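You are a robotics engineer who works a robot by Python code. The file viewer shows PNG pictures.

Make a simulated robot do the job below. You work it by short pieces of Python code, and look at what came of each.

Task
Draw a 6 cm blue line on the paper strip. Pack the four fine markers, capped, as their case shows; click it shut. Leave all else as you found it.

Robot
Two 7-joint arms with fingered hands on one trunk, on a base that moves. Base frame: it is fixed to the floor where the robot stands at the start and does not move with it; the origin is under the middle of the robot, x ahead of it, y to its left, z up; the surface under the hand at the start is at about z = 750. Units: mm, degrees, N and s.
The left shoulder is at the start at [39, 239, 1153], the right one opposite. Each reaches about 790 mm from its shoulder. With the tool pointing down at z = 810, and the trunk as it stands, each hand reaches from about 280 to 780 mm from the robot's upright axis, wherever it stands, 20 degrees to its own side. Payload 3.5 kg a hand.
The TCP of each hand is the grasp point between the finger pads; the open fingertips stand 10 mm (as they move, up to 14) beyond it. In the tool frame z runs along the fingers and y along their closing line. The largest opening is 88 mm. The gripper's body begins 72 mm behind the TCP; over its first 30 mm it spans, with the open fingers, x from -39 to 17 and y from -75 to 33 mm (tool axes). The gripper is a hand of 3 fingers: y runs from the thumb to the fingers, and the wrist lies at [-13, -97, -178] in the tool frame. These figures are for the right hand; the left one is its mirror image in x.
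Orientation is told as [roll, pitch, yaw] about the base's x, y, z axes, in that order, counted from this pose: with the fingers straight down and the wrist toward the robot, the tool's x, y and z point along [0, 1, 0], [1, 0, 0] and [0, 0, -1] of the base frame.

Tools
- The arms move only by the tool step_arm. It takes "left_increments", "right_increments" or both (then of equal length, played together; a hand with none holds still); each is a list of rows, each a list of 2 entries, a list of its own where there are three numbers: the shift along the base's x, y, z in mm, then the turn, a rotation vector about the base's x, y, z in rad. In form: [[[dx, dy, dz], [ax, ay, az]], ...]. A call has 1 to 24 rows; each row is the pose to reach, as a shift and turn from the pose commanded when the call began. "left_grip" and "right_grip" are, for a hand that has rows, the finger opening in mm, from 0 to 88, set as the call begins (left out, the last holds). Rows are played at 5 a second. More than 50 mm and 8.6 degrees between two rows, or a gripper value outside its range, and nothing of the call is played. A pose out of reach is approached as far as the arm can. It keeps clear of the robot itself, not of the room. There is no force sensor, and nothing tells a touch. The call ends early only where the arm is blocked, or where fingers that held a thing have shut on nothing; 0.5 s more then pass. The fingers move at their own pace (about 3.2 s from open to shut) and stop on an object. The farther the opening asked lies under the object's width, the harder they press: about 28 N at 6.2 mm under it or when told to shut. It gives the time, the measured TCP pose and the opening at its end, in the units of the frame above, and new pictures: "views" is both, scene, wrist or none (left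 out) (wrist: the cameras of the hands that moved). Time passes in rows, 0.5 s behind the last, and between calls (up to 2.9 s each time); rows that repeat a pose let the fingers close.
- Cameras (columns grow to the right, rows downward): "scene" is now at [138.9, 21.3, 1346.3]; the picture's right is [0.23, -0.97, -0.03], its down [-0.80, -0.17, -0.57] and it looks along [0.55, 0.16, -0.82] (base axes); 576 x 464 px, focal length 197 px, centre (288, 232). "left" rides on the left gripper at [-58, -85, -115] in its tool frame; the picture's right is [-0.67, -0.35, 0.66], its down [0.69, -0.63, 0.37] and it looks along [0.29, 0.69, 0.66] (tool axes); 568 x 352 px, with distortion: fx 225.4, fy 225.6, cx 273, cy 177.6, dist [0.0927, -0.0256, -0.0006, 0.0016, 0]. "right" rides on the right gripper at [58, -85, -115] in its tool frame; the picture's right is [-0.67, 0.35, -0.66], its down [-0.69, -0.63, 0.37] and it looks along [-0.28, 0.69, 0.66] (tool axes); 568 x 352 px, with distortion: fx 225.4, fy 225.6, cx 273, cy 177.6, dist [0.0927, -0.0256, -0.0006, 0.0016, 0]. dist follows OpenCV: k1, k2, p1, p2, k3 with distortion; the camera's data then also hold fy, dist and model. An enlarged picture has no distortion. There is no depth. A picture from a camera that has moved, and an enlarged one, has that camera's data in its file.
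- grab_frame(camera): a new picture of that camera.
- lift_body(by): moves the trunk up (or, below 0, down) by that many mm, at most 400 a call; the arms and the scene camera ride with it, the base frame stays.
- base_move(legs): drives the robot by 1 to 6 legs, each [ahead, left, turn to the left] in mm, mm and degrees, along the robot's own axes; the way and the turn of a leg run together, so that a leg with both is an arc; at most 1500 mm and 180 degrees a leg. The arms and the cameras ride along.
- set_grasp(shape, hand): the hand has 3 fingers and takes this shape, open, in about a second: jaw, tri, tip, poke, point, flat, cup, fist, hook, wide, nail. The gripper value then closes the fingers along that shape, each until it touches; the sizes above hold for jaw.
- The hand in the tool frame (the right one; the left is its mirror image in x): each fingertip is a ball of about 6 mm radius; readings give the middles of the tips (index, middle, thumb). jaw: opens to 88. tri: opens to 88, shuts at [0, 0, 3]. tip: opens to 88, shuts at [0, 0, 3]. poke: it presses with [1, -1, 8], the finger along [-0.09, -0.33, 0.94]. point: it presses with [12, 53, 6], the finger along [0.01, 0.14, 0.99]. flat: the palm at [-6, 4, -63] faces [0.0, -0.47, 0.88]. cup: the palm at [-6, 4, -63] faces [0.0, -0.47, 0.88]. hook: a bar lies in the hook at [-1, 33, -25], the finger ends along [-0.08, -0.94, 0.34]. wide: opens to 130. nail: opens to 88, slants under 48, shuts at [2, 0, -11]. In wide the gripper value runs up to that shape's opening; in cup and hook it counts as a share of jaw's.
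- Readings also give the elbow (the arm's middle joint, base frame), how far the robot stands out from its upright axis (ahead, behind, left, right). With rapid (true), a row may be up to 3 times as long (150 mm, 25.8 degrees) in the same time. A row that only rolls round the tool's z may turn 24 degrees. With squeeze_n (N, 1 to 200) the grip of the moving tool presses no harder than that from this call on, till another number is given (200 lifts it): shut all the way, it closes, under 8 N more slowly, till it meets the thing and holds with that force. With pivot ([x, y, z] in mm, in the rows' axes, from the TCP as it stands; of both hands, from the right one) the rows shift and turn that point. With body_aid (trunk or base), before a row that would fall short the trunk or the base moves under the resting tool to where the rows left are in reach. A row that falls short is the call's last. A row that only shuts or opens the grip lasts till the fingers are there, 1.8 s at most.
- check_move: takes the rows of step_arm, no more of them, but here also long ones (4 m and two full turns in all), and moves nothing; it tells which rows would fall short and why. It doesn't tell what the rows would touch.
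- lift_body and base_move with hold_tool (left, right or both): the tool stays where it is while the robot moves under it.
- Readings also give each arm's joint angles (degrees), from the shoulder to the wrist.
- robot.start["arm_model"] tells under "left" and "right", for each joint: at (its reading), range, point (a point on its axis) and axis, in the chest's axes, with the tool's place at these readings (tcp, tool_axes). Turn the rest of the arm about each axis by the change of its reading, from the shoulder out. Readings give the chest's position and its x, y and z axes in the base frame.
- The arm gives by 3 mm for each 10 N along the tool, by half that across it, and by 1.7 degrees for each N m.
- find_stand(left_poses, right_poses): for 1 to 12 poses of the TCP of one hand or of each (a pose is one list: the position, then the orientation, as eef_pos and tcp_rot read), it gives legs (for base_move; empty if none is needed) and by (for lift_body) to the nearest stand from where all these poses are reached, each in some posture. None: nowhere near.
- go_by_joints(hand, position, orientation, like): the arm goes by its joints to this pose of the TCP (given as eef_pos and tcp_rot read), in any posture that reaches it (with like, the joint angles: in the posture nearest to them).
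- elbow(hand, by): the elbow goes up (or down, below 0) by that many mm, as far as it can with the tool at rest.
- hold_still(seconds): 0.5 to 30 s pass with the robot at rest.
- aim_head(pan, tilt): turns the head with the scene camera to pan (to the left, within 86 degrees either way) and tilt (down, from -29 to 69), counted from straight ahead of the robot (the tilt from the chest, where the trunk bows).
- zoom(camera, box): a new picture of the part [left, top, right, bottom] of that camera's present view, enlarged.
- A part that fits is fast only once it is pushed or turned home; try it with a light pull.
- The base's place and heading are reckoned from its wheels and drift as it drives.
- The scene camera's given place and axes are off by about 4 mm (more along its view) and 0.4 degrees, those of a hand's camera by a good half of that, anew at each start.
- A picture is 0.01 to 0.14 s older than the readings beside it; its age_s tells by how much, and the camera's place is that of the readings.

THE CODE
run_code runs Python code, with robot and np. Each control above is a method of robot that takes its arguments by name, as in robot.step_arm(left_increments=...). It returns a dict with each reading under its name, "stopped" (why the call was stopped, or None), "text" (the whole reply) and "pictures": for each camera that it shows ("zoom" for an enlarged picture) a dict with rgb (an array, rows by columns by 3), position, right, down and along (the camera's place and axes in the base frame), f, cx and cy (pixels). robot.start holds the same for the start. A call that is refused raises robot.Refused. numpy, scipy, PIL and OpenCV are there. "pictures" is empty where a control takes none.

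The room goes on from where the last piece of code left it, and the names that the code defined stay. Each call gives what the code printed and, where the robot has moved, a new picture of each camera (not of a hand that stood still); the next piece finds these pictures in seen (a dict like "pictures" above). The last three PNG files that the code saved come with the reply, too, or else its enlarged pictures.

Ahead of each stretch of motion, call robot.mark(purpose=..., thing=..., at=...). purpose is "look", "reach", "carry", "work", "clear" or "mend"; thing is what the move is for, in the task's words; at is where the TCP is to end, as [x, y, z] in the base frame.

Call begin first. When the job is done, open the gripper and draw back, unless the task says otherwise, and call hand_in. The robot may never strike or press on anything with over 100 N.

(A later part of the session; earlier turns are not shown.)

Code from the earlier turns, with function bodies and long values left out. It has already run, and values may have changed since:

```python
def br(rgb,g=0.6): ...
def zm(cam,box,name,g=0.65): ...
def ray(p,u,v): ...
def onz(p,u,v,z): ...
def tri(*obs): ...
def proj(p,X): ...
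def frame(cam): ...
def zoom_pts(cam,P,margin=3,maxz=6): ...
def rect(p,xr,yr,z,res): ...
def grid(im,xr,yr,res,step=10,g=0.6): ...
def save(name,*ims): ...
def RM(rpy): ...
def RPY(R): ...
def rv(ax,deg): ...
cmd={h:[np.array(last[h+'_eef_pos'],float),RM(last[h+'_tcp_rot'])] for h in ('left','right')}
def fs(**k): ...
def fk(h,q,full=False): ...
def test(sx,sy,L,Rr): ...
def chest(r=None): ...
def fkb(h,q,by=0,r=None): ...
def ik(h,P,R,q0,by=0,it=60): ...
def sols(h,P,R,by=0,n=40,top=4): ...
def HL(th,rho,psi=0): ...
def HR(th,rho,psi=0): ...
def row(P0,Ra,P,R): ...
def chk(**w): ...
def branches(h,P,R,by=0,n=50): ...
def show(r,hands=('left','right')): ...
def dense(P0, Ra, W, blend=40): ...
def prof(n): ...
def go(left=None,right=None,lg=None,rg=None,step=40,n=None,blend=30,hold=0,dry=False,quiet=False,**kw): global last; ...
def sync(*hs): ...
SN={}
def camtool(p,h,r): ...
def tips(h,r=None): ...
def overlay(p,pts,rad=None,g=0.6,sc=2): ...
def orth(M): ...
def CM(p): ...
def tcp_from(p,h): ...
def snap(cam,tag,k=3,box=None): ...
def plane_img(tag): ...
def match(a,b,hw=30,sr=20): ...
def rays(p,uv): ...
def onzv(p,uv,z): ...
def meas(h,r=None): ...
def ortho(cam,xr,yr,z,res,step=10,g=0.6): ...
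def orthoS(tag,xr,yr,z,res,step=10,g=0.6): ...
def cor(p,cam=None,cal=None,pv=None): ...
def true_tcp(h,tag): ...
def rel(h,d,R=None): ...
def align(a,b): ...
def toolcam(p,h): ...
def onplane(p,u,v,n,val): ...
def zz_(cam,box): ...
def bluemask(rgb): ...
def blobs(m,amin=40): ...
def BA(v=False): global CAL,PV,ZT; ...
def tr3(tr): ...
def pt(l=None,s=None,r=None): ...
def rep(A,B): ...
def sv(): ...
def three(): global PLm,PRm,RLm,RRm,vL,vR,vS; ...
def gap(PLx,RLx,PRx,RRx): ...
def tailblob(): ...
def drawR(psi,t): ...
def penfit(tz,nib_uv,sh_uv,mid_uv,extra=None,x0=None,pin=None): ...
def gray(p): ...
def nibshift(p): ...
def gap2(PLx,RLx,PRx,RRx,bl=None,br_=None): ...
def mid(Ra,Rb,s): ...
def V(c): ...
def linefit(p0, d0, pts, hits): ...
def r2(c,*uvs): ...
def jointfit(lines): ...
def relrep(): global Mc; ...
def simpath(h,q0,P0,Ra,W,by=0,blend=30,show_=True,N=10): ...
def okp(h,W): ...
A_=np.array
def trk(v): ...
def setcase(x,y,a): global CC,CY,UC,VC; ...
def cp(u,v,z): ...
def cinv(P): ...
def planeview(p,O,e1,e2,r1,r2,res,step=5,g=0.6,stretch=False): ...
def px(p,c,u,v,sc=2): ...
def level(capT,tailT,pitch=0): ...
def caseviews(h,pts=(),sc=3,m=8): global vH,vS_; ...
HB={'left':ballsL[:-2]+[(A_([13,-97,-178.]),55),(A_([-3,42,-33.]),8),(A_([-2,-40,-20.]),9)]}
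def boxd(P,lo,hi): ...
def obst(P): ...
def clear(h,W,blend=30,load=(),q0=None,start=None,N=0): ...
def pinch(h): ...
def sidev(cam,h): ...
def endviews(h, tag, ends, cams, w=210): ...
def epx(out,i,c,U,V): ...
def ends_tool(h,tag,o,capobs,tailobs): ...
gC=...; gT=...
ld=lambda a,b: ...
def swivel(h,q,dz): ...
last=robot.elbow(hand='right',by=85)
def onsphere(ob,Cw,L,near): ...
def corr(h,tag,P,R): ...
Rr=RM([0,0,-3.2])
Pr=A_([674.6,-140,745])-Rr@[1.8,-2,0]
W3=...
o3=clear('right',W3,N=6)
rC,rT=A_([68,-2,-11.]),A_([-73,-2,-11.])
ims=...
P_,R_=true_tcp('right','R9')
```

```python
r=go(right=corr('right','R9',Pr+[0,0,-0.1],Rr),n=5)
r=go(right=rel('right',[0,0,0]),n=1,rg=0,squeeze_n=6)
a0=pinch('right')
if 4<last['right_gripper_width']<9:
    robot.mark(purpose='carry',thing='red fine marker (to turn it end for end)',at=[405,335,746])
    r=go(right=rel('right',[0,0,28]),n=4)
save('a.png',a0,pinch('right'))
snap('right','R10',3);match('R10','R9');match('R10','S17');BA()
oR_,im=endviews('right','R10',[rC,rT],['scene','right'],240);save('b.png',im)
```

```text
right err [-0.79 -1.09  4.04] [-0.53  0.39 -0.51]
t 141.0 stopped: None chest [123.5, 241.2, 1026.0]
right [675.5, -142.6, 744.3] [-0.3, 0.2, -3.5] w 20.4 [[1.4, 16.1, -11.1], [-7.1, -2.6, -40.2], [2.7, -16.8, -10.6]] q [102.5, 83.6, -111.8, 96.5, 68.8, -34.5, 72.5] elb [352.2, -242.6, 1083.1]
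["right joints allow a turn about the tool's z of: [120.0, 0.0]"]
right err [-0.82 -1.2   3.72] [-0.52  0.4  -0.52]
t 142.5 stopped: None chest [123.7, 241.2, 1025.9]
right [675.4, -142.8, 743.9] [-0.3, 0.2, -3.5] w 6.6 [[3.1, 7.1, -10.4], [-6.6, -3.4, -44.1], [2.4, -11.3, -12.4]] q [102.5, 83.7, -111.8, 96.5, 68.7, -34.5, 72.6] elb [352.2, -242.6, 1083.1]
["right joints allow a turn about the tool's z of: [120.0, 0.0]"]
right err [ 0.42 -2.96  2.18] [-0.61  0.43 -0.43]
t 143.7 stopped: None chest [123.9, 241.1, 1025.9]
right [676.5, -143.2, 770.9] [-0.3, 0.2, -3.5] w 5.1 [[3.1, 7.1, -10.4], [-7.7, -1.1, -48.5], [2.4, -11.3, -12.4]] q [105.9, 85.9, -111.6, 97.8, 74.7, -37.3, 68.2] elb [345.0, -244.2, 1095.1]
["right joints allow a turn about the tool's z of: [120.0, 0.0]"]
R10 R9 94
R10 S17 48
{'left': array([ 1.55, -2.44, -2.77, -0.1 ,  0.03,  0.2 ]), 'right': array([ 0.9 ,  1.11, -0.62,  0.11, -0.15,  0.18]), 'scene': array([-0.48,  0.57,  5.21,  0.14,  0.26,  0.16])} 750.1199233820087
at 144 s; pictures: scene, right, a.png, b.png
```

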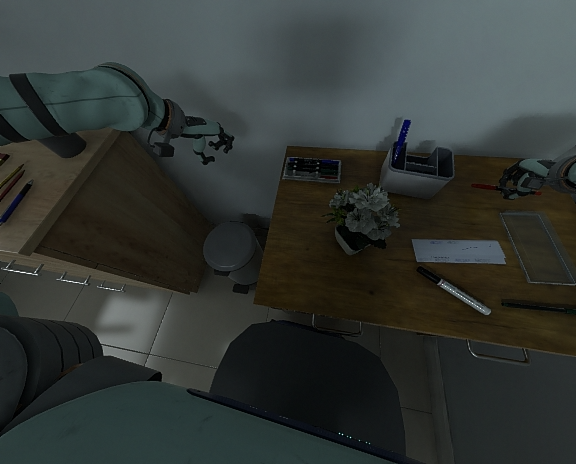

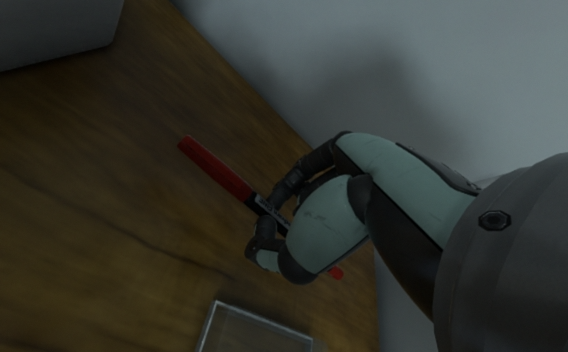

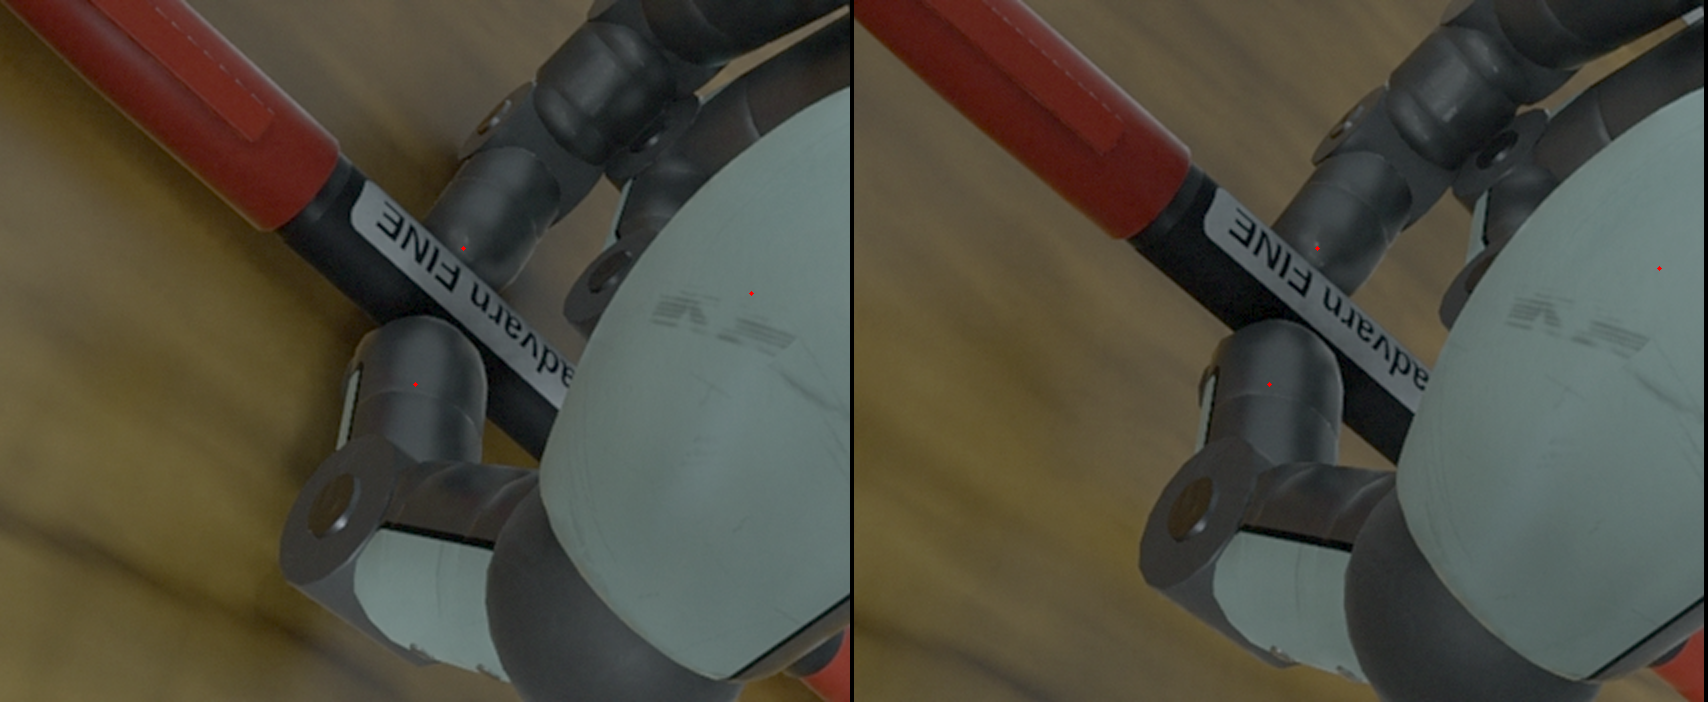

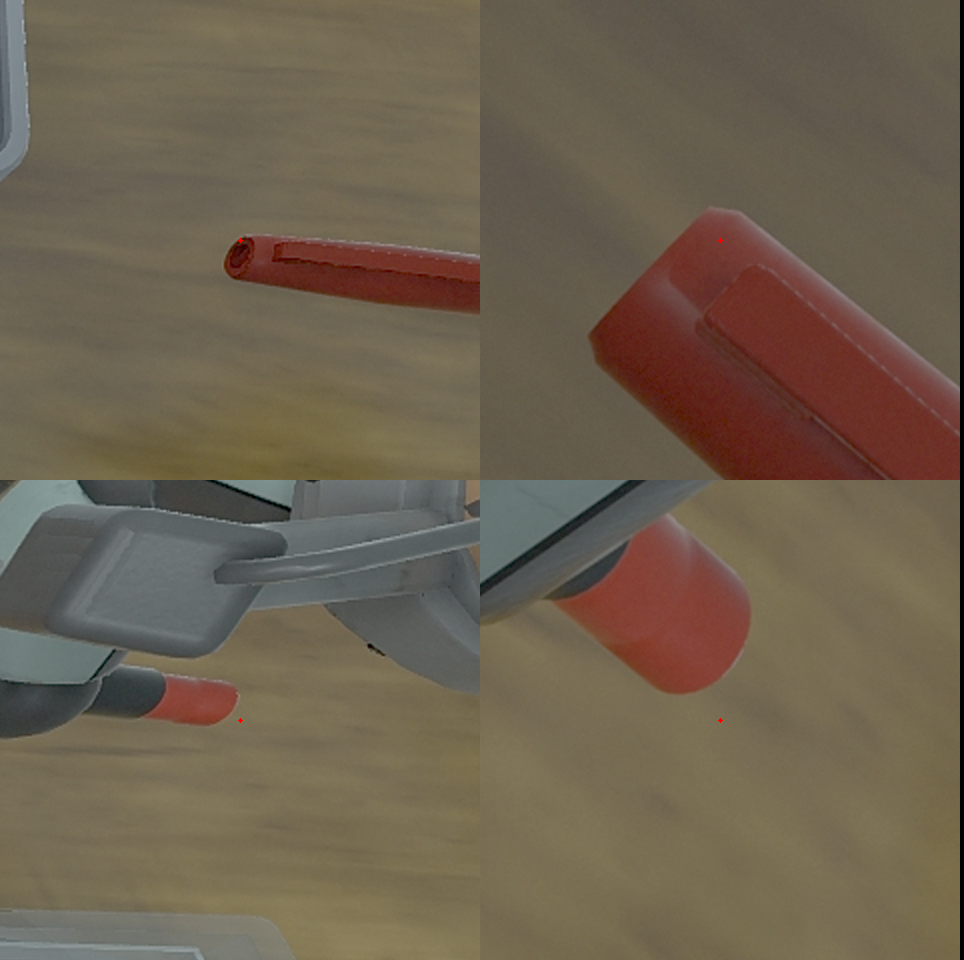

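```python
rC,rT=ends_tool('right','R10',oR_,dict(scene=(240,257),right=(650,272)),dict(scene=(222,703),right=(697,640)))
Rs=RM([0,0,57]);Ps=A_([402,333,745.3])
W4=[(Pr+[-25,0,85],Rr),(A_([575,0,930.]),RM([0,0,17])),(A_([515,195,965.]),RM([0,0,42])),(Ps+[38,8,170],Rs),(Ps+[0,0,55],Rs),(Ps+[0,0,14],Rs)]
WL=[(A_([505,490,830.]),RM([0,0,-100]))]
clear('right',W4,N=4,load=ld(rC,rT));clear('left',WL,N=1)
DL=dense(*cmd['left'],WL,30);DR=dense(*cmd['right'],W4,30)
g_=[round(gap2(DL[0][i],DL[1][i],DR[0][i],DR[1][i],HB['left'],HB['right']+ld(rC,rT))) for i in range(0,400,25)];print(g_)
rr=go(left=WL,right=W4,step=36,dry=True)
if min(g_)>50 and rr['text'].startswith('every'):
    r=go(left=WL,right=W4,step=36)
    snap('right','R11',3);match('R11','S17');match('R11','L17');BA()
    P_,R_=true_tcp('right','R11');print(P_,RPY(R_),P_+R_@rC,P_+R_@rT)
```

```text
[ 68.75  -6.6  -11.45] [0.2, 0.2] [-387.85  -34.94  782.7 ]
[-72.09   2.82  -9.47] [0.2, 0.2] [-528.81  -42.54  781.37]
len 141.1678330448701
    [ 124.   97. -106.  123.   92.  -58.   64.] True [ 292. -258. 1134.]
    [134.  79. -98. 131. 102. -61.  70.] True [ 359. -196. 1180.]
    [136.  46. -93. 126.  92. -56.  83.] True [ 438.  -47. 1197.]
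    [ 115.   27. -102.  128.   56.  -66.  110.] True [ 486.   25. 1071.]
right len 796 ok True {'plant': (31, 'load', 69), 'holder': (42, 'load', 13), 'wall': (30, 'arm1.0', 19)} min elbow z 1071
    [ 92.  93. -82. 114. 152. -69. -55.] True [ 308.  744. 1084.]
left len 378 ok True {'plant': (178, 'h20', 99), 'holder': (341, 'h20', 64), 'wall': (125, 'h20', 0)} min elbow z 1084
[552, 552, 528, 487, 449, 413, 372, 330, 292, 258, 221, 175, 132, 106, 93, 99]
24 rows: every row is in reach
left fingertips at the last pose, as now bent (base frame): [[502.0, 473.0, 839.0], [514.0, 493.0, 869.0], [509.0, 511.0, 841.0]]
right fingertips at the last pose, as now bent (base frame): [[403.0, 340.0, 772.0], [406.0, 327.0, 810.0], [394.0, 325.0, 773.0]]
left err [ 2.08  1.4  -2.76] [0.02 0.05 0.1 ]
right err [ 0.72 -1.14 -1.11] [-0.39  0.21 -0.53]
t 149.7 stopped: None chest [124.0, 242.2, 1025.6]
left [507.2, 491.0, 828.7] [-0.1, 0.0, -99.8] w 26.4 [[-1.2, 18.7, -9.5], [7.4, -3.6, -39.8], [-1.0, -20.8, -11.9]] q [92.2, 92.4, -82.4, 114.2, 151.8, -68.8, -54.6] elb [309.5, 746.0, 1083.8]
right [404.5, 331.1, 759.0] [0.0, 0.4, 56.6] w 5.3 [[3.8, 6.0, -11.1], [-7.7, -1.1, -48.5], [3.1, -12.3, -10.8]] q [116.9, 26.9, -103.0, 128.6, 55.9, -65.7, 111.3] elb [482.6, 26.1, 1080.2]
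["left joints allow a turn about the tool's z of: [40.0, -80.0]", "right joints allow a turn about the tool's z of: [50.0, -60.0]"]
R11 S17 36
R11 L17 24
{'left': array([ 1.55, -2.43, -2.8 , -0.1 ,  0.03,  0.2 ]), 'right': array([ 0.94,  1.14, -0.67,  0.12, -0.15,  0.18]), 'scene': array([-0.54,  0.56,  5.19,  0.14,  0.26,  0.16])} 750.1193297370528
[402.89 331.43 758.51] [-0.03  0.43 56.47] [341.98 363.98 769.97] [464.58 294.03 767.99]
at 150 s; pictures: scene, right, left, 1581_zoom.png, 1582_zoom.png, 1583_zoom.png
```

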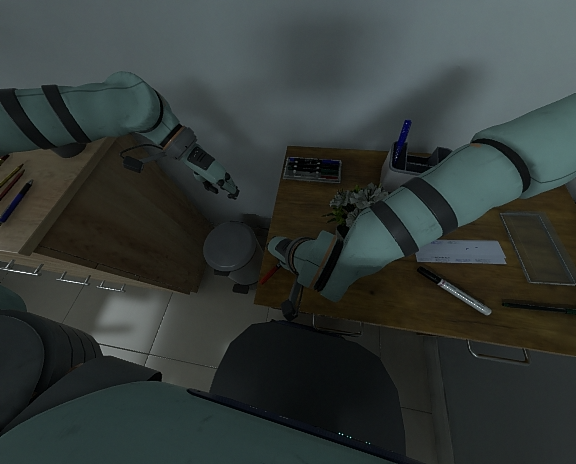

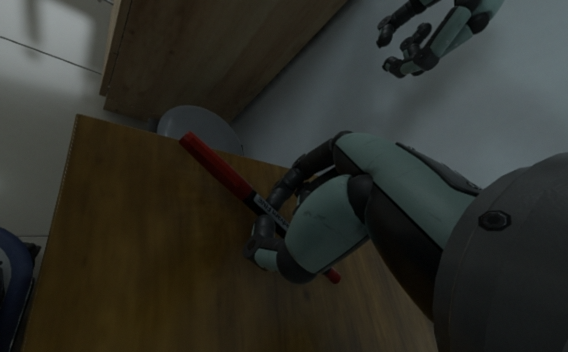

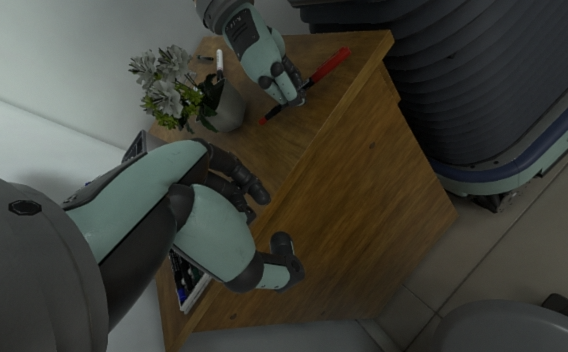

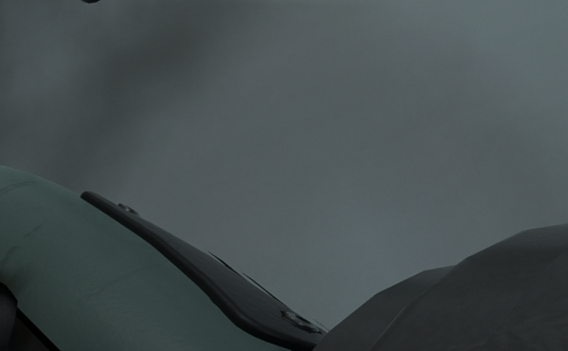

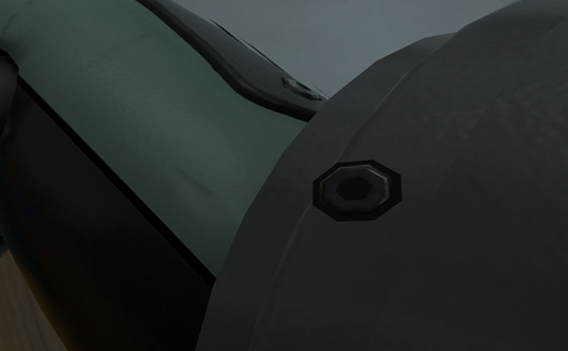

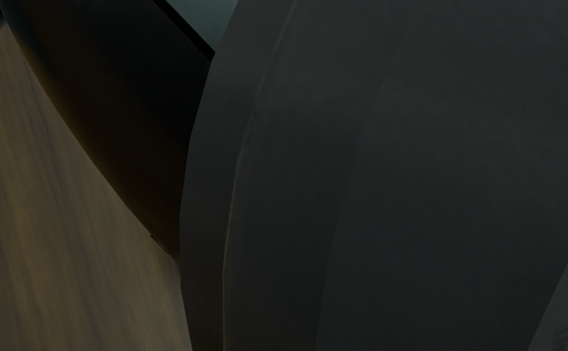

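```python
r=go(right=rel('right',[0,0,-13.2]),n=3)
r=go(right=rel('right',[0,0,0]),n=1,rg=26)
snap('right','R12',3);match('R12','R11');match('R12','S17');snap('left','L20',3);match('L20','S17');match('L20','L17');BA()
save('a.png',orthoS('R12',(320,490),(260,390),755.5,0.2),orthoS('L20',(320,490),(260,390),755.5,0.2))
print(tips('right'))
save('b.png',orthoS('S13',(450,660),(-290,-120),750.1,0.25),orthoS('S1',(450,660),(-290,-120),750.1,0.25))
save('c.png',orthoS('R10',(590,660),(-250,-120),750.1,0.1,g=0.5))
```

```text
right err [0.2  0.15 0.15] [-0.33  0.25 -0.49]
t 150.7 stopped: None chest [124.0, 242.3, 1025.6]
right [403.6, 332.9, 746.9] [0.0, 0.4, 56.6] w 5.3 [[3.8, 6.0, -11.1], [-7.7, -1.1, -48.5], [3.1, -12.3, -10.8]] q [114.9, 25.9, -103.8, 127.6, 54.0, -66.2, 111.5] elb [484.2, 29.4, 1068.1]
["right joints allow a turn about the tool's z of: [50.0, -60.0]"]
right err [0.24 0.27 0.59] [-0.31  0.23 -0.51]
t 152.2 stopped: None chest [123.9, 242.3, 1025.6]
right [403.7, 333.0, 747.3] [0.0, 0.4, 56.6] w 25.8 [[1.0, 19.1, -11.3], [-6.7, -2.1, -39.9], [1.8, -19.9, -12.1]] q [114.9, 25.9, -103.7, 127.6, 54.0, -66.2, 111.5] elb [484.2, 29.4, 1068.1]
["right joints allow a turn about the tool's z of: [50.0, -60.0]"]
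R12 R11 30
R12 S17 27
L20 S17 63
L20 L17 41
{'left': array([ 1.51, -2.43, -2.8 , -0.09,  0.04,  0.2 ]), 'right': array([ 0.97,  1.18, -0.69,  0.11, -0.16,  0.18]), 'scene': array([-0.64,  0.52,  5.14,  0.14,  0.27,  0.17])} 750.0794445747736
[[412.   349.8  757.86]
 [406.83 328.03 786.61]
 [389.8  317.73 758.93]]
at 152 s; pictures: scene, right, a.png, b.png, c.png
```

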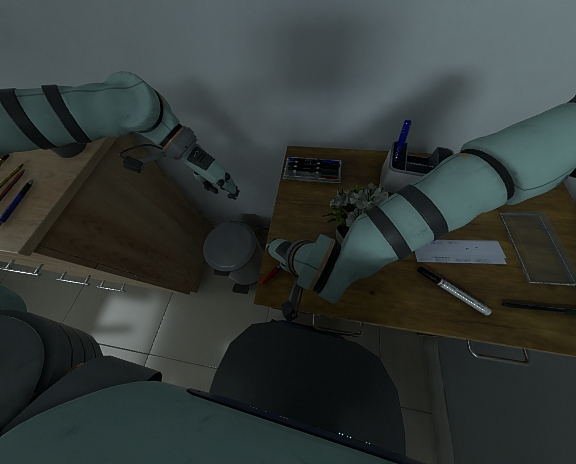

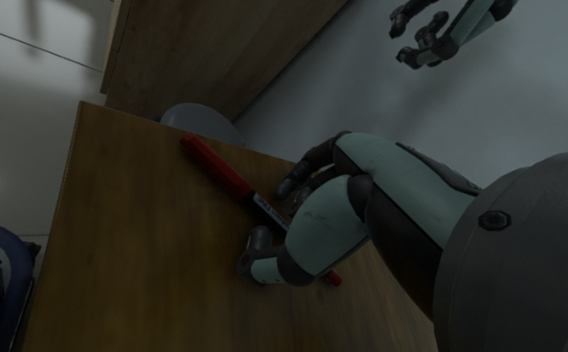

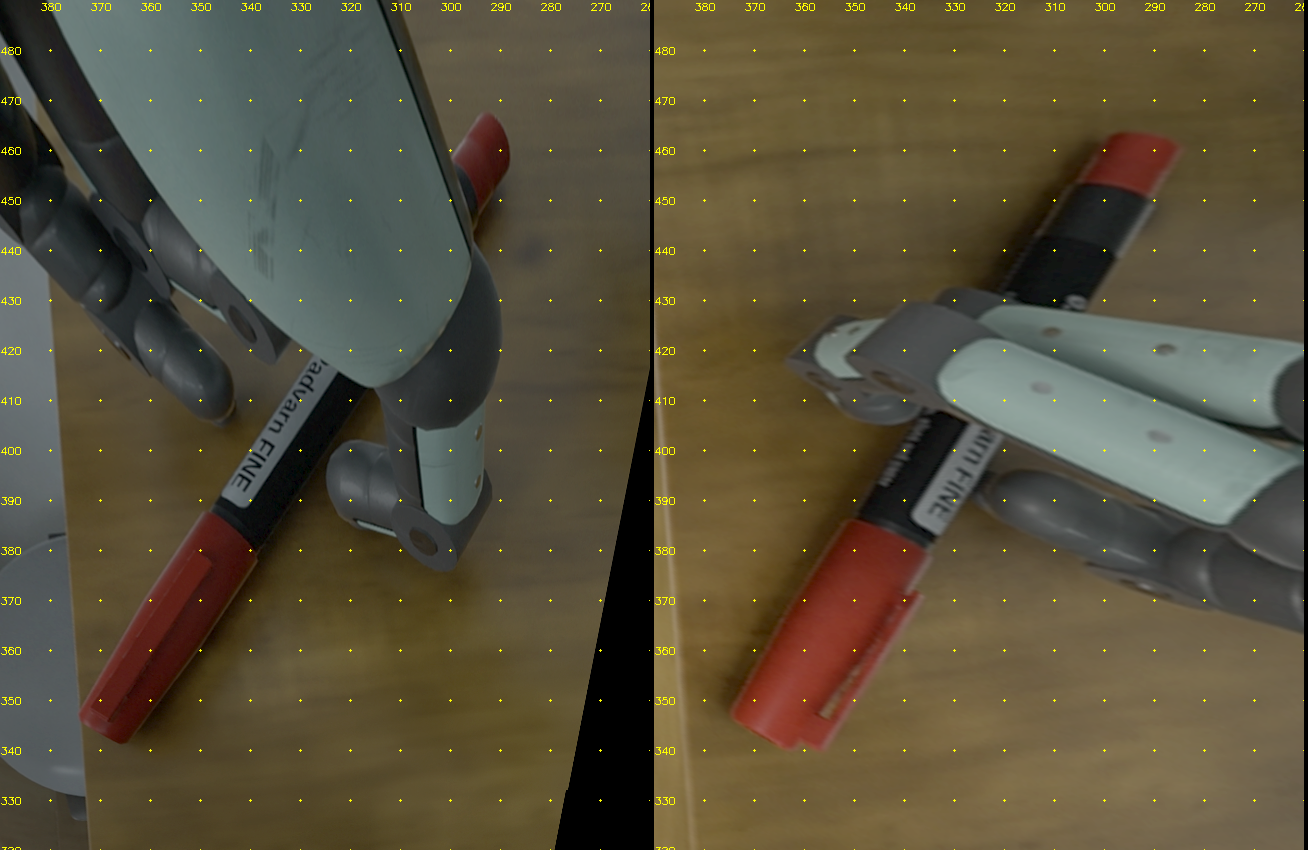

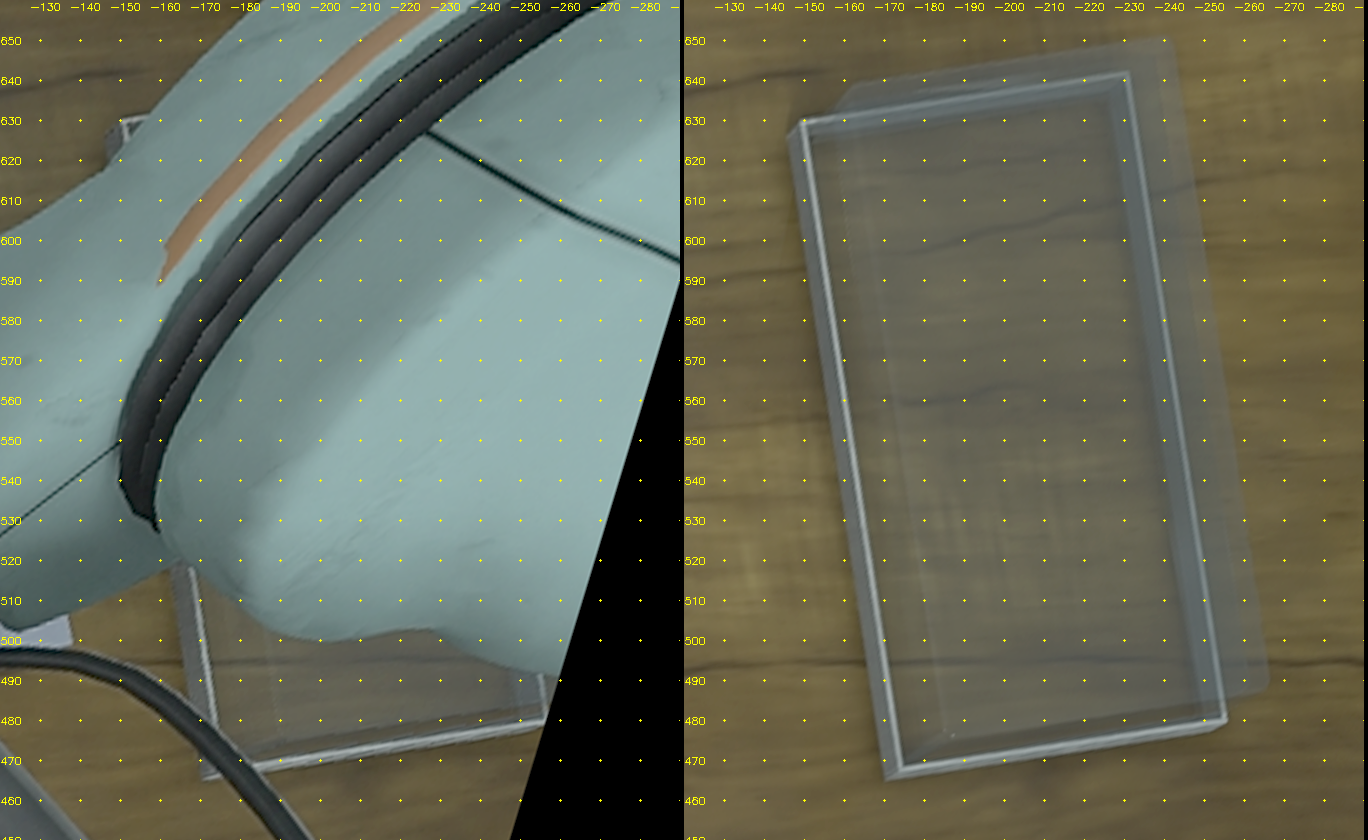

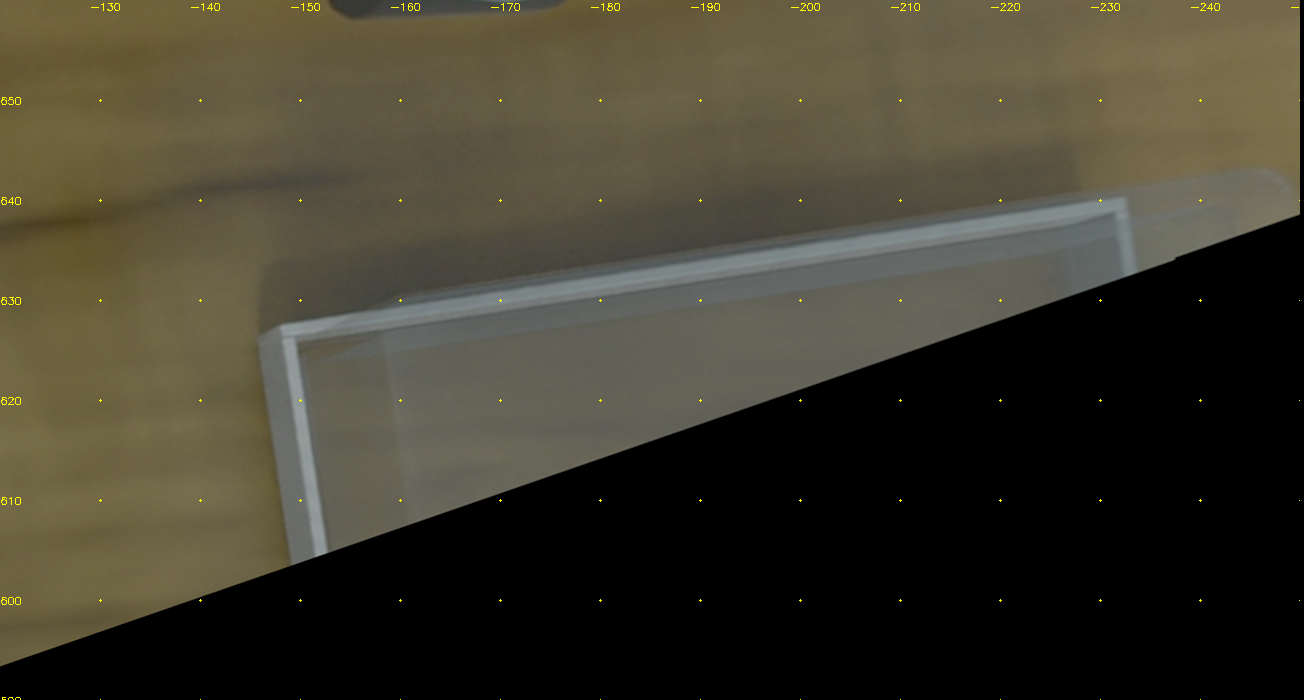

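```python
LC=A_([551.8,-198.1,0]);LY=-81.45
RL2=RM([0,0,-123]);PL2=A_([401.5,331.7,745])-RL2@[-1.8,-1.2,0];print(PL2)
WL=[(A_([480,450,825.]),RM([0,0,-112])),(PL2+[18,25,62],RL2),(PL2+[0,0,20],RL2)]
W5=[(Ps+[0,0,60],Rs),(Ps+[40,0,170],Rs),(A_([520,190,955.]),RM([0,0,35])),(A_([570,-20,900.]),RM([0,0,-20]))]
oL=clear('left',WL,N=2);o5=clear('right',W5,N=4)
DL=dense(*cmd['left'],WL,30);DR=dense(*cmd['right'],W5,30)
print([round(gap2(DL[0][i],DL[1][i],DR[0][i],DR[1][i],HB['left'],HB['right'])) for i in range(0,400,25)])
lidld=[(A_([x,y,0.]),12) for x in(-75,0,75) for y in(-35,35)]
for lean in (0,8,-8):
    Rl=RM([lean,0,LY]);print('lean',lean)
    W6=[(LC+[0,10,830],Rl),(LC+[0,0,800],Rl),(LC+[0,0,763],Rl)]
    o6=clear('right',W6,N=3,q0=o5[-1][0],start=W5[-1])
    Rc=RM([lean,0,CY])
    W7=[(LC+[0,0,820],Rl),(A_([560,-40,930.]),RM([lean,0,-45])),(A_([610,200,965.]),RM([lean,0,-5])),(cp(10,-10,900),Rc),(cp(0,0,820),Rc),(cp(0,0,767),Rc)]
    clear('right',W7,N=4,q0=o6[-1][0],start=W6[-1],load=lidld)
    print(okp('right',W5+W6+W7))
```

```text
[402.36 329.71 745.  ]
    [ 94.  82. -83. 124. 145. -67. -52.] True [ 355.  721. 1070.]
    [ 93.  66. -88. 130. 124. -55. -40.] True [ 413.  672. 1031.]
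left len 236 ok True {'plant': (68, 'h14', 99), 'holder': (275, 'h16', 99), 'wall': (170, 'h19', 0)} min elbow z 1031
    [136.  41. -95. 126.  86. -54.  88.] True [ 444.  -17. 1195.]
    [ 140.   66. -100.  130.   98.  -59.   81.] True [ 390. -137. 1208.]
    [ 141.   79. -110.  135.   93.  -70.  102.] True [ 350. -193. 1192.]
    [ 139.   87. -119.  132.   90.  -82.  120.] True [ 324. -225. 1170.]
right len 664 ok True {'plant': (27, 'arm0.2', 0), 'holder': (86, 'h20', 83), 'wall': (65, 'arm1.0', 99)} min elbow z 1069
[116, 89, 65, 58, 60, 79, 112, 148, 184, 209, 227, 229, 230, 235, 242, 253]
lean 0
    [ 138.   89. -125.  130.   93.  -92.  141.] True [ 318. -233. 1162.]
    [ 136.   90. -131.  123.   98.  -98.  157.] True [ 318. -237. 1154.]
    [ 123.   85. -134.  114.   93.  -89.  166.] True [ 345. -232. 1129.]
right len 426 ok True {'plant': (118, 'h17', 1), 'holder': (91, 'h18', 99), 'wall': (52, 'arm1.0', 72)} min elbow z 1127
    [ 143.   86. -127.  127.  105. -102.  153.] True [ 322. -223. 1177.]
    [ 143.   65. -111.  122.  108.  -91.  134.] True [ 385. -135. 1216.]
    [133.  37. -99.  93. 103. -80. 112.] True [ 455.   -5. 1176.]
    [ 115.   21. -104.   74.   83.  -67.  109.] True [ 484.   56. 1062.]
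right len 805 ok True {'plant': (19, 'arm0.3', 99), 'holder': (32, 'load', 42), 'wall': (42, 'h20', 94)} min elbow z 1062
every row is in reach
lean 8
    [ 137.   91. -125.  131.   89.  -91.  143.] True [ 310. -240. 1157.]
    [ 134.   94. -130.  127.   91.  -96.  161.] True [ 301. -249. 1145.]
    [ 122.   89. -133.  119.   83.  -87.  172.] False [ 326. -245. 1124.]
right len 429 ok False {'plant': (118, 'h17', 0), 'holder': (93, 'h0', 6), 'wall': (38, 'arm1.0', 82)} min elbow z 1122
    [ 140.   93. -124.  132.   97.  -98.  156.] True [ 302. -242. 1161.]
    [ 142.   71. -110.  125.  102.  -85.  136.] True [ 374. -159. 1206.]
    [132.  42. -99.  97.  98. -72. 114.] True [ 454.  -28. 1174.]
    [ 114.   25. -103.   78.   78.  -59.  112.] True [ 487.   32. 1061.]
right len 805 ok False {'plant': (12, 'arm0.2', 99), 'holder': (35, 'load', 68), 'wall': (36, 'arm1.0', 9)} min elbow z 1061
every row is in reach
lean -8
    [ 138.   87. -126.  128.   96.  -94.  139.] True [ 326. -226. 1167.]
    [ 136.   85. -132.  118.  105. -100.  153.] True [ 334. -224. 1162.]
    [ 124.   80. -135.  108.  102.  -92.  159.] True [ 364. -216. 1132.]
right len 429 ok True {'plant': (118, 'h17', 2), 'holder': (78, 'h18', 99), 'wall': (64, 'arm1.0', 38)} min elbow z 1130
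    [ 144.   80. -129.  123.  112. -105.  150.] True [ 342. -202. 1189.]
    [ 144.   60. -111.  117.  115.  -98.  133.] True [ 395. -110. 1223.]
    [134.  33. -99.  89. 107. -89. 110.] True [ 456.   20. 1175.]
    [ 116.   16. -104.   69.   88.  -75.  105.] True [ 480.   80. 1058.]
right len 805 ok True {'plant': (23, 'arm0.4', 99), 'holder': (24, 'load', 42), 'wall': (42, 'h20', 94)} min elbow z 1058
every row is in reach
at 152 s; pictures: scene
```

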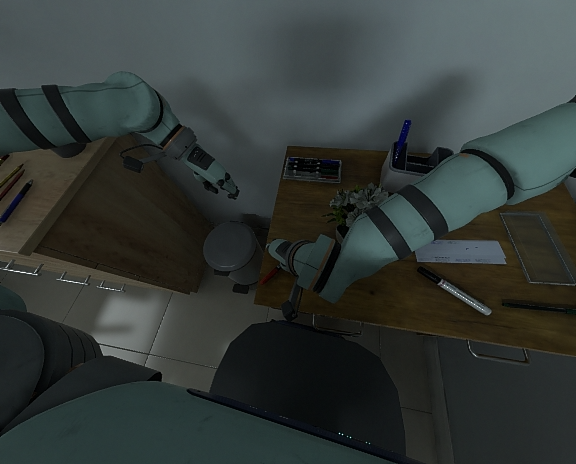

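```python
robot.mark(purpose='reach',thing='red fine marker (left hand); the right hand heads for the lid',at=PL2.round().tolist())
r=go(left=WL,right=W5,step=38)
snap('left','L21',3);snap('scene','S18',3);snap('right','R13',3)
for a,b in(('S18','S17'),('L21','S18'),('L21','L17'),('R13','S17'),('R13','S1')):match(a,b)
BA()
P_,R_=true_tcp('left','L21');print(P_,RPY(R_))
save('a.png',orthoS('L21',(320,490),(260,390),755.5,0.2),ortho('scene',(320,490),(260,390),755.5,0.2)[0])
```

```text
left err [ 1.3   1.18 -1.71] [0.06 0.08 0.2 ]
right err [ 1.12 -1.48  3.32] [ 0.02  0.52 -0.26]
t 157.4 stopped: None chest [124.2, 240.9, 1026.9]
left [404.0, 330.4, 763.5] [-0.1, 0.0, -122.7] w 26.4 [[-1.2, 18.7, -9.5], [7.4, -3.6, -39.8], [-1.0, -20.8, -11.9]] q [93.3, 66.5, -88.5, 129.5, 124.1, -53.8, -40.2] elb [411.8, 673.7, 1038.2]
right [570.2, -20.8, 902.1] [-0.2, 0.4, -20.3] w 25.8 [[1.0, 19.1, -11.3], [-8.0, -2.5, -40.5], [1.8, -19.9, -12.1]] q [138.4, 87.7, -117.5, 131.5, 92.1, -83.2, 119.6] elb [316.6, -229.0, 1168.9]
["left joints allow a turn about the tool's z of: [200.0, -40.0]", "right joints allow a turn about the tool's z of: [70.0, -120.0]"]
S18 S17 505
L21 S18 31
L21 L17 34
R13 S17 117
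R13 S1 75
{'left': array([ 1.47, -2.46, -2.77, -0.09,  0.04,  0.2 ]), 'right': array([ 0.92,  1.26, -0.76,  0.12, -0.15,  0.17]), 'scene': array([-0.51,  0.5 ,  5.  ,  0.14,  0.26,  0.16])} 750.0964527132338
[403.72 330.3  762.84] [  -0.18    0.   -122.88]
at 157 s; pictures: scene, right, left, a.png
```

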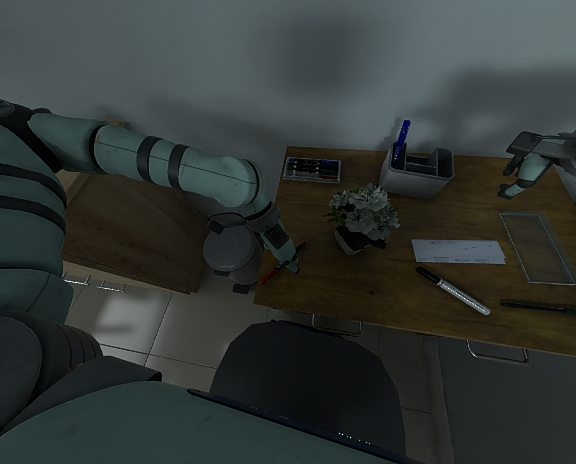

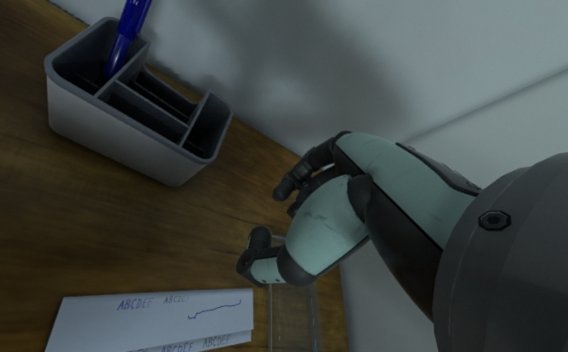

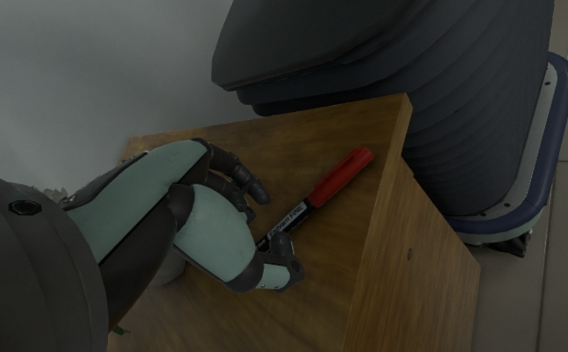

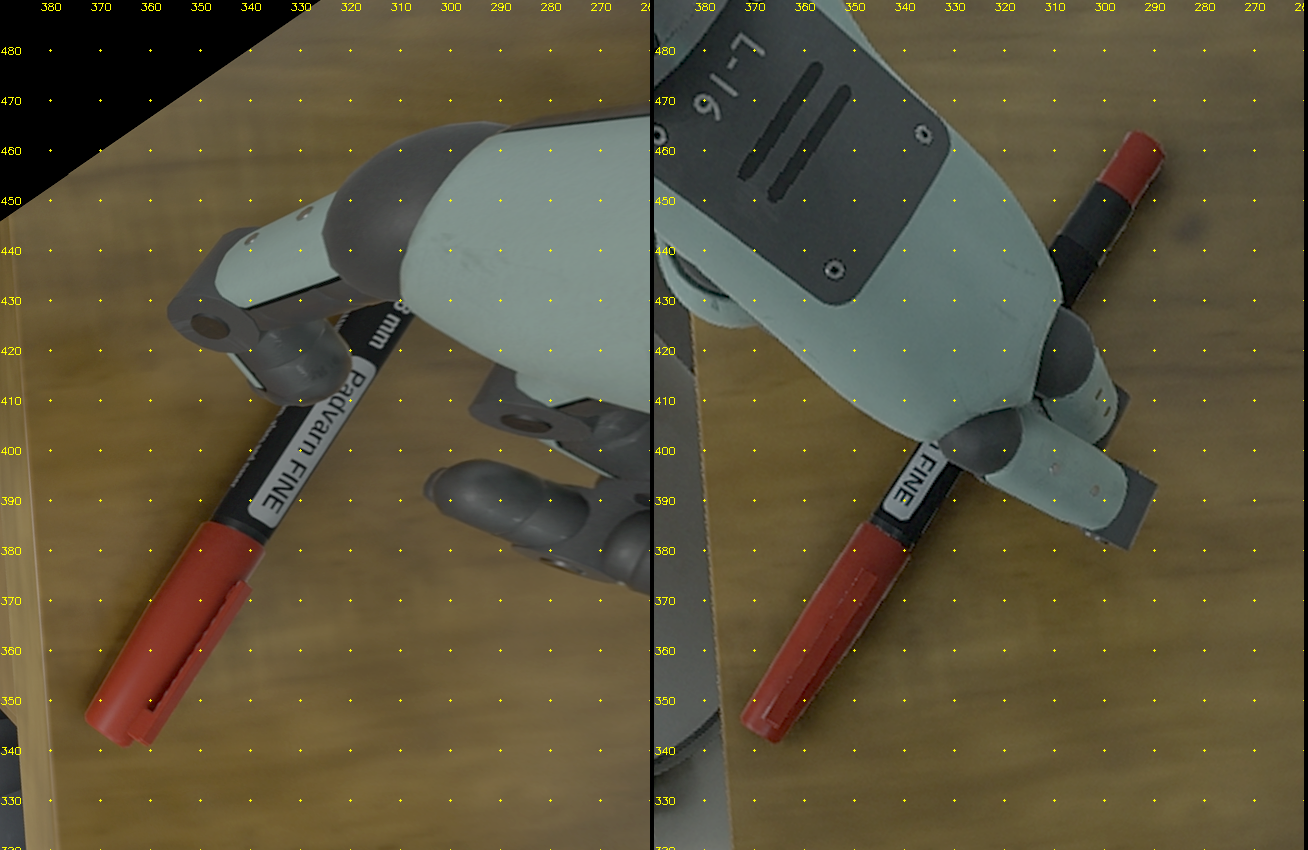

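```python
r=go(left=corr('left','L21',PL2,RL2),n=4)
r=go(left=rel('left',[0,0,0]),n=1,lg=0,squeeze_n=6)
a0=pinch('left')
if 4<last['left_gripper_width']<9:
    robot.mark(purpose='carry',thing='red fine marker',at=[662,313,763])
    r=go(left=rel('left',[0,0,28]),n=4)
save('a.png',a0,pinch('left'))
snap('left','L22',3);snap('scene','S19',3)
for a,b in(('S19','S18'),('L22','S18'),('L22','L21')):match(a,b)
BA()
oR_,im=endviews('left','L22',[gC,gT],['left','scene'],240);save('b.png',im)
```

```text
left err [ 0.56  0.26 -2.54] [0.2  0.19 0.34]
t 158.7 stopped: None chest [124.4, 240.7, 1026.5]
left [403.1, 329.4, 745.9] [-0.1, 0.0, -122.7] w 26.5 [[-0.6, 18.8, -11.4], [7.4, -3.6, -39.8], [-1.0, -20.8, -11.9]] q [92.5, 65.2, -91.0, 128.7, 121.3, -51.3, -41.4] elb [412.6, 670.8, 1028.4]
["left joints allow a turn about the tool's z of: [210.0, -40.0]"]
left err [ 0.46  0.29 -2.87] [0.22 0.19 0.33]
t 160.4 stopped: None chest [124.4, 240.7, 1026.5]
left [403.0, 329.4, 745.7] [-0.1, 0.0, -122.7] w 5.4 [[-3.4, 6.4, -10.6], [6.1, -2.5, -44.1], [-1.8, -12.5, -12.9]] q [92.5, 65.2, -91.1, 128.7, 121.2, -51.3, -41.4] elb [412.6, 670.8, 1028.4]
["left joints allow a turn about the tool's z of: [210.0, -40.0]"]
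left err [-0.58 -0.27 -4.14] [0.14 0.2  0.27]
t 161.5 stopped: None chest [124.4, 240.7, 1026.5]
left [400.5, 329.9, 773.1] [-0.1, 0.0, -122.7] w 5.2 [[-3.4, 6.4, -10.6], [7.0, -2.8, -48.8], [-1.8, -12.5, -12.9]] q [95.5, 67.2, -89.2, 130.9, 125.1, -53.3, -39.6] elb [410.8, 673.2, 1043.1]
["left joints allow a turn about the tool's z of: [200.0, -30.0]"]
S19 S18 570
L22 S18 22
L22 L21 42
{'left': array([ 1.46, -2.48, -2.83, -0.09,  0.04,  0.2 ]), 'right': array([ 0.91,  1.28, -0.77,  0.12, -0.15,  0.17]), 'scene': array([-0.51,  0.52,  5.  ,  0.14,  0.26,  0.16])} 750.0923839482646
at 162 s; pictures: scene, left, a.png, b.png
```

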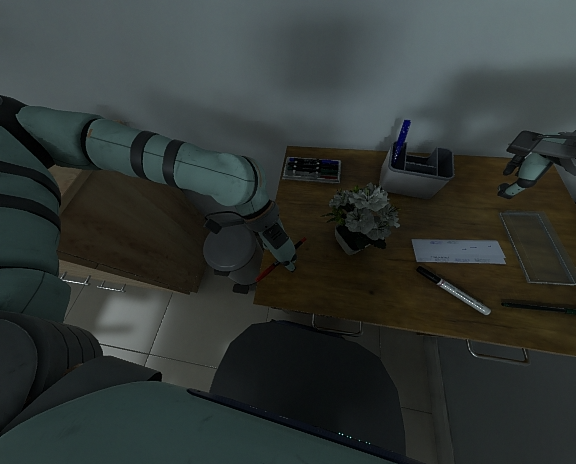

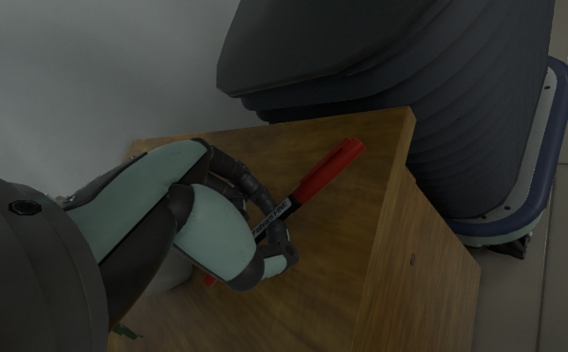

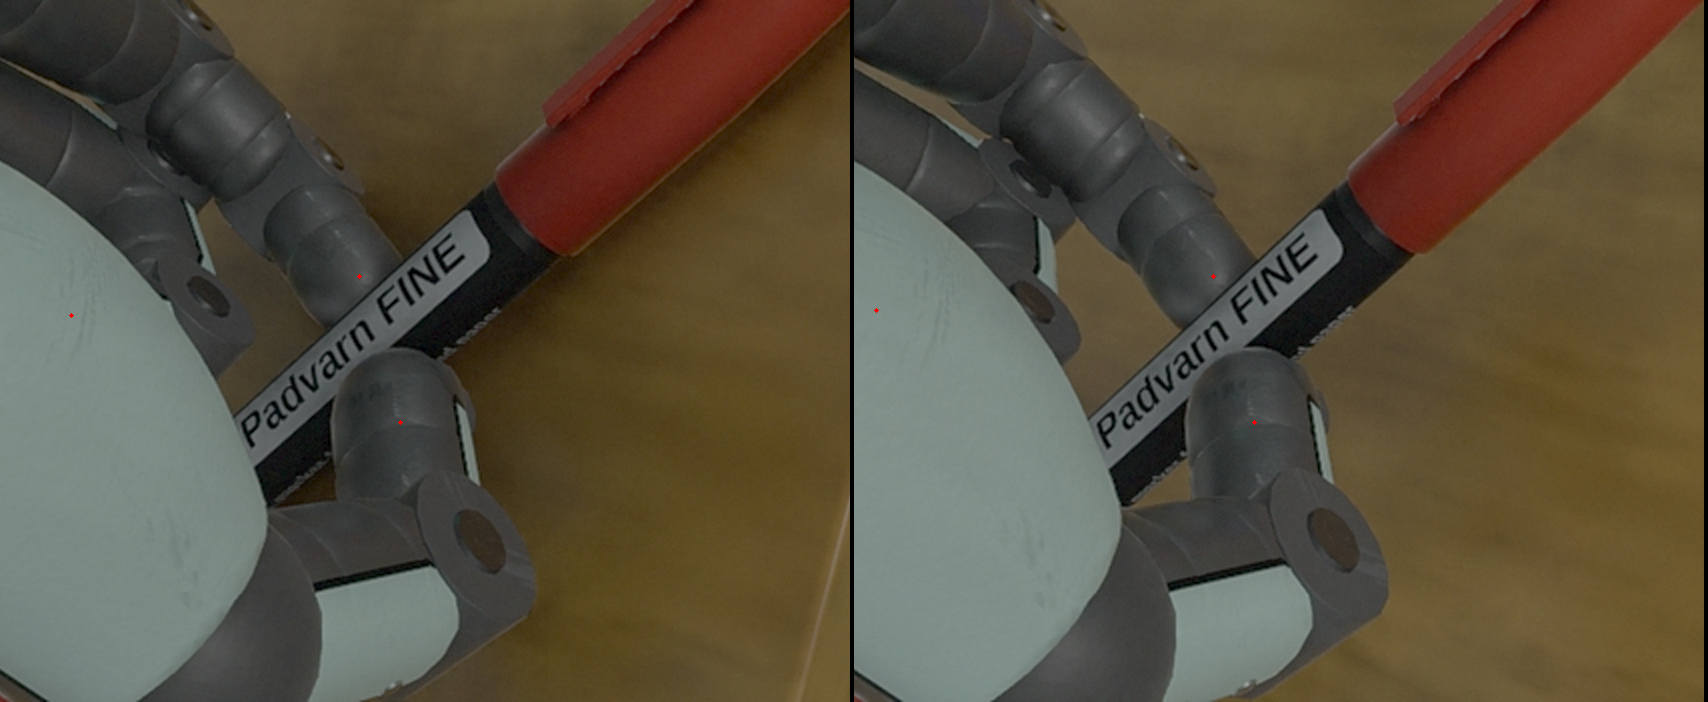

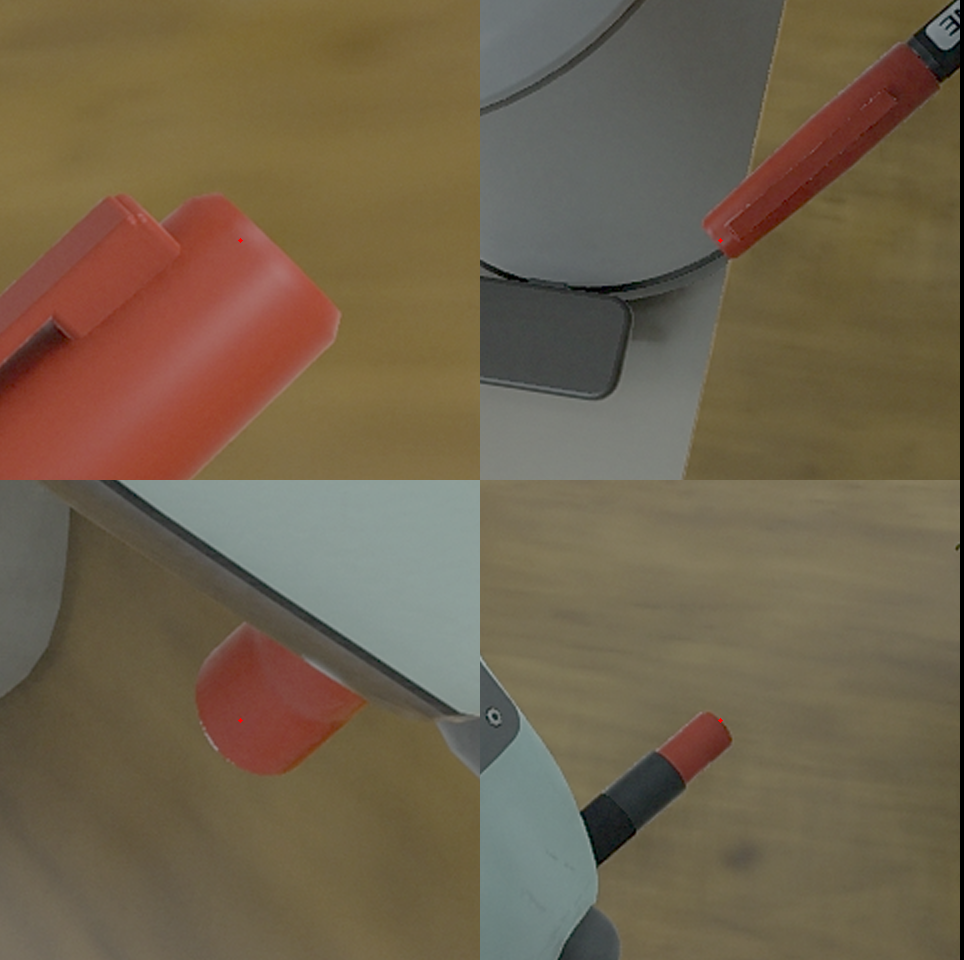

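```python
rC,rT=ends_tool('left','L22',oR_,dict(left=(281,253),scene=(717,242)),dict(left=(246,720),scene=(719,726)))
RRp=level(rC,rT,5);PRp=cp(-0.5,-25.1,774.7)-RRp@(rC+rT)/2;print(PRp,RPY(RRp))
WL=[(A_([440,355,800.]),RM([0,0,-112])),(A_([630,365,815.]),RM([0,3,-30])),(PRp+[6,4,34],RRp),(PRp+[0,0,11],RRp)]
Rl=RM([-3,0,LY]);W6=[(LC+[0,10,840],Rl),(LC+[0,0,800],Rl)]
o=clear('left',WL,load=ld(rC,rT),N=5);clear('left',[(PRp,RRp)],q0=o[-1][0],start=WL[-1]);clear('right',W6,N=2)
rr=go(left=WL,right=W6,step=38,dry=True)
```

```text
[-71.15  -4.72 -10.91] [0.1, 0.1] [  77.85 -338.18  783.17]
[71.16  0.38 -8.95] [0.4, 0.4] [ -10.7  -226.66  780.8 ]
len 142.41525740815376
[661.85 313.26 764.62] [0.97 4.98 5.56]
    [ 99.  76. -89. 126. 125. -47. -27.] True [ 384.  697. 1072.]
    [105.  75. -95. 121. 106. -39.   5.] True [ 390.  688. 1088.]
    [109.  70. -98. 115.  86. -44.  46.] True [ 408.  666. 1097.]
    [ 112.   59. -100.  108.   80.  -59.   85.] True [ 441.  620. 1099.]
    [ 113.   45. -104.   97.   84.  -72.  114.] True [ 472.  550. 1086.]
left len 773 ok True {'plant': (24, 'h18', 99), 'holder': (108, 'load', 99), 'wall': (58, 'h20', 96)} min elbow z 1046
left len 11 ok True {'plant': (18, 'h18', 99), 'holder': (120, 'h17', 99), 'wall': (63, 'h20', 0)} min elbow z 1079
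    [ 139.   88. -129.  126.   98.  -96.  147.] True [ 321. -233. 1165.]
    [ 130.   86. -135.  113.  100.  -94.  162.] True [ 338. -232. 1144.]
right len 399 ok True {'plant': (118, 'h17', 0), 'holder': (93, 'h0', 4), 'wall': (57, 'arm1.0', 92)} min elbow z 1144
23 rows: every row is in reach
left fingertips at the last pose, as now bent (base frame): [[670.0, 312.0, 785.0], [665.0, 321.0, 824.0], [652.0, 311.0, 787.0]]
right fingertips at the last pose, as now bent (base frame): [[555.0, -217.0, 813.0], [545.0, -196.0, 842.0], [551.0, -178.0, 814.0]]
at 162 s; pictures: scene
```

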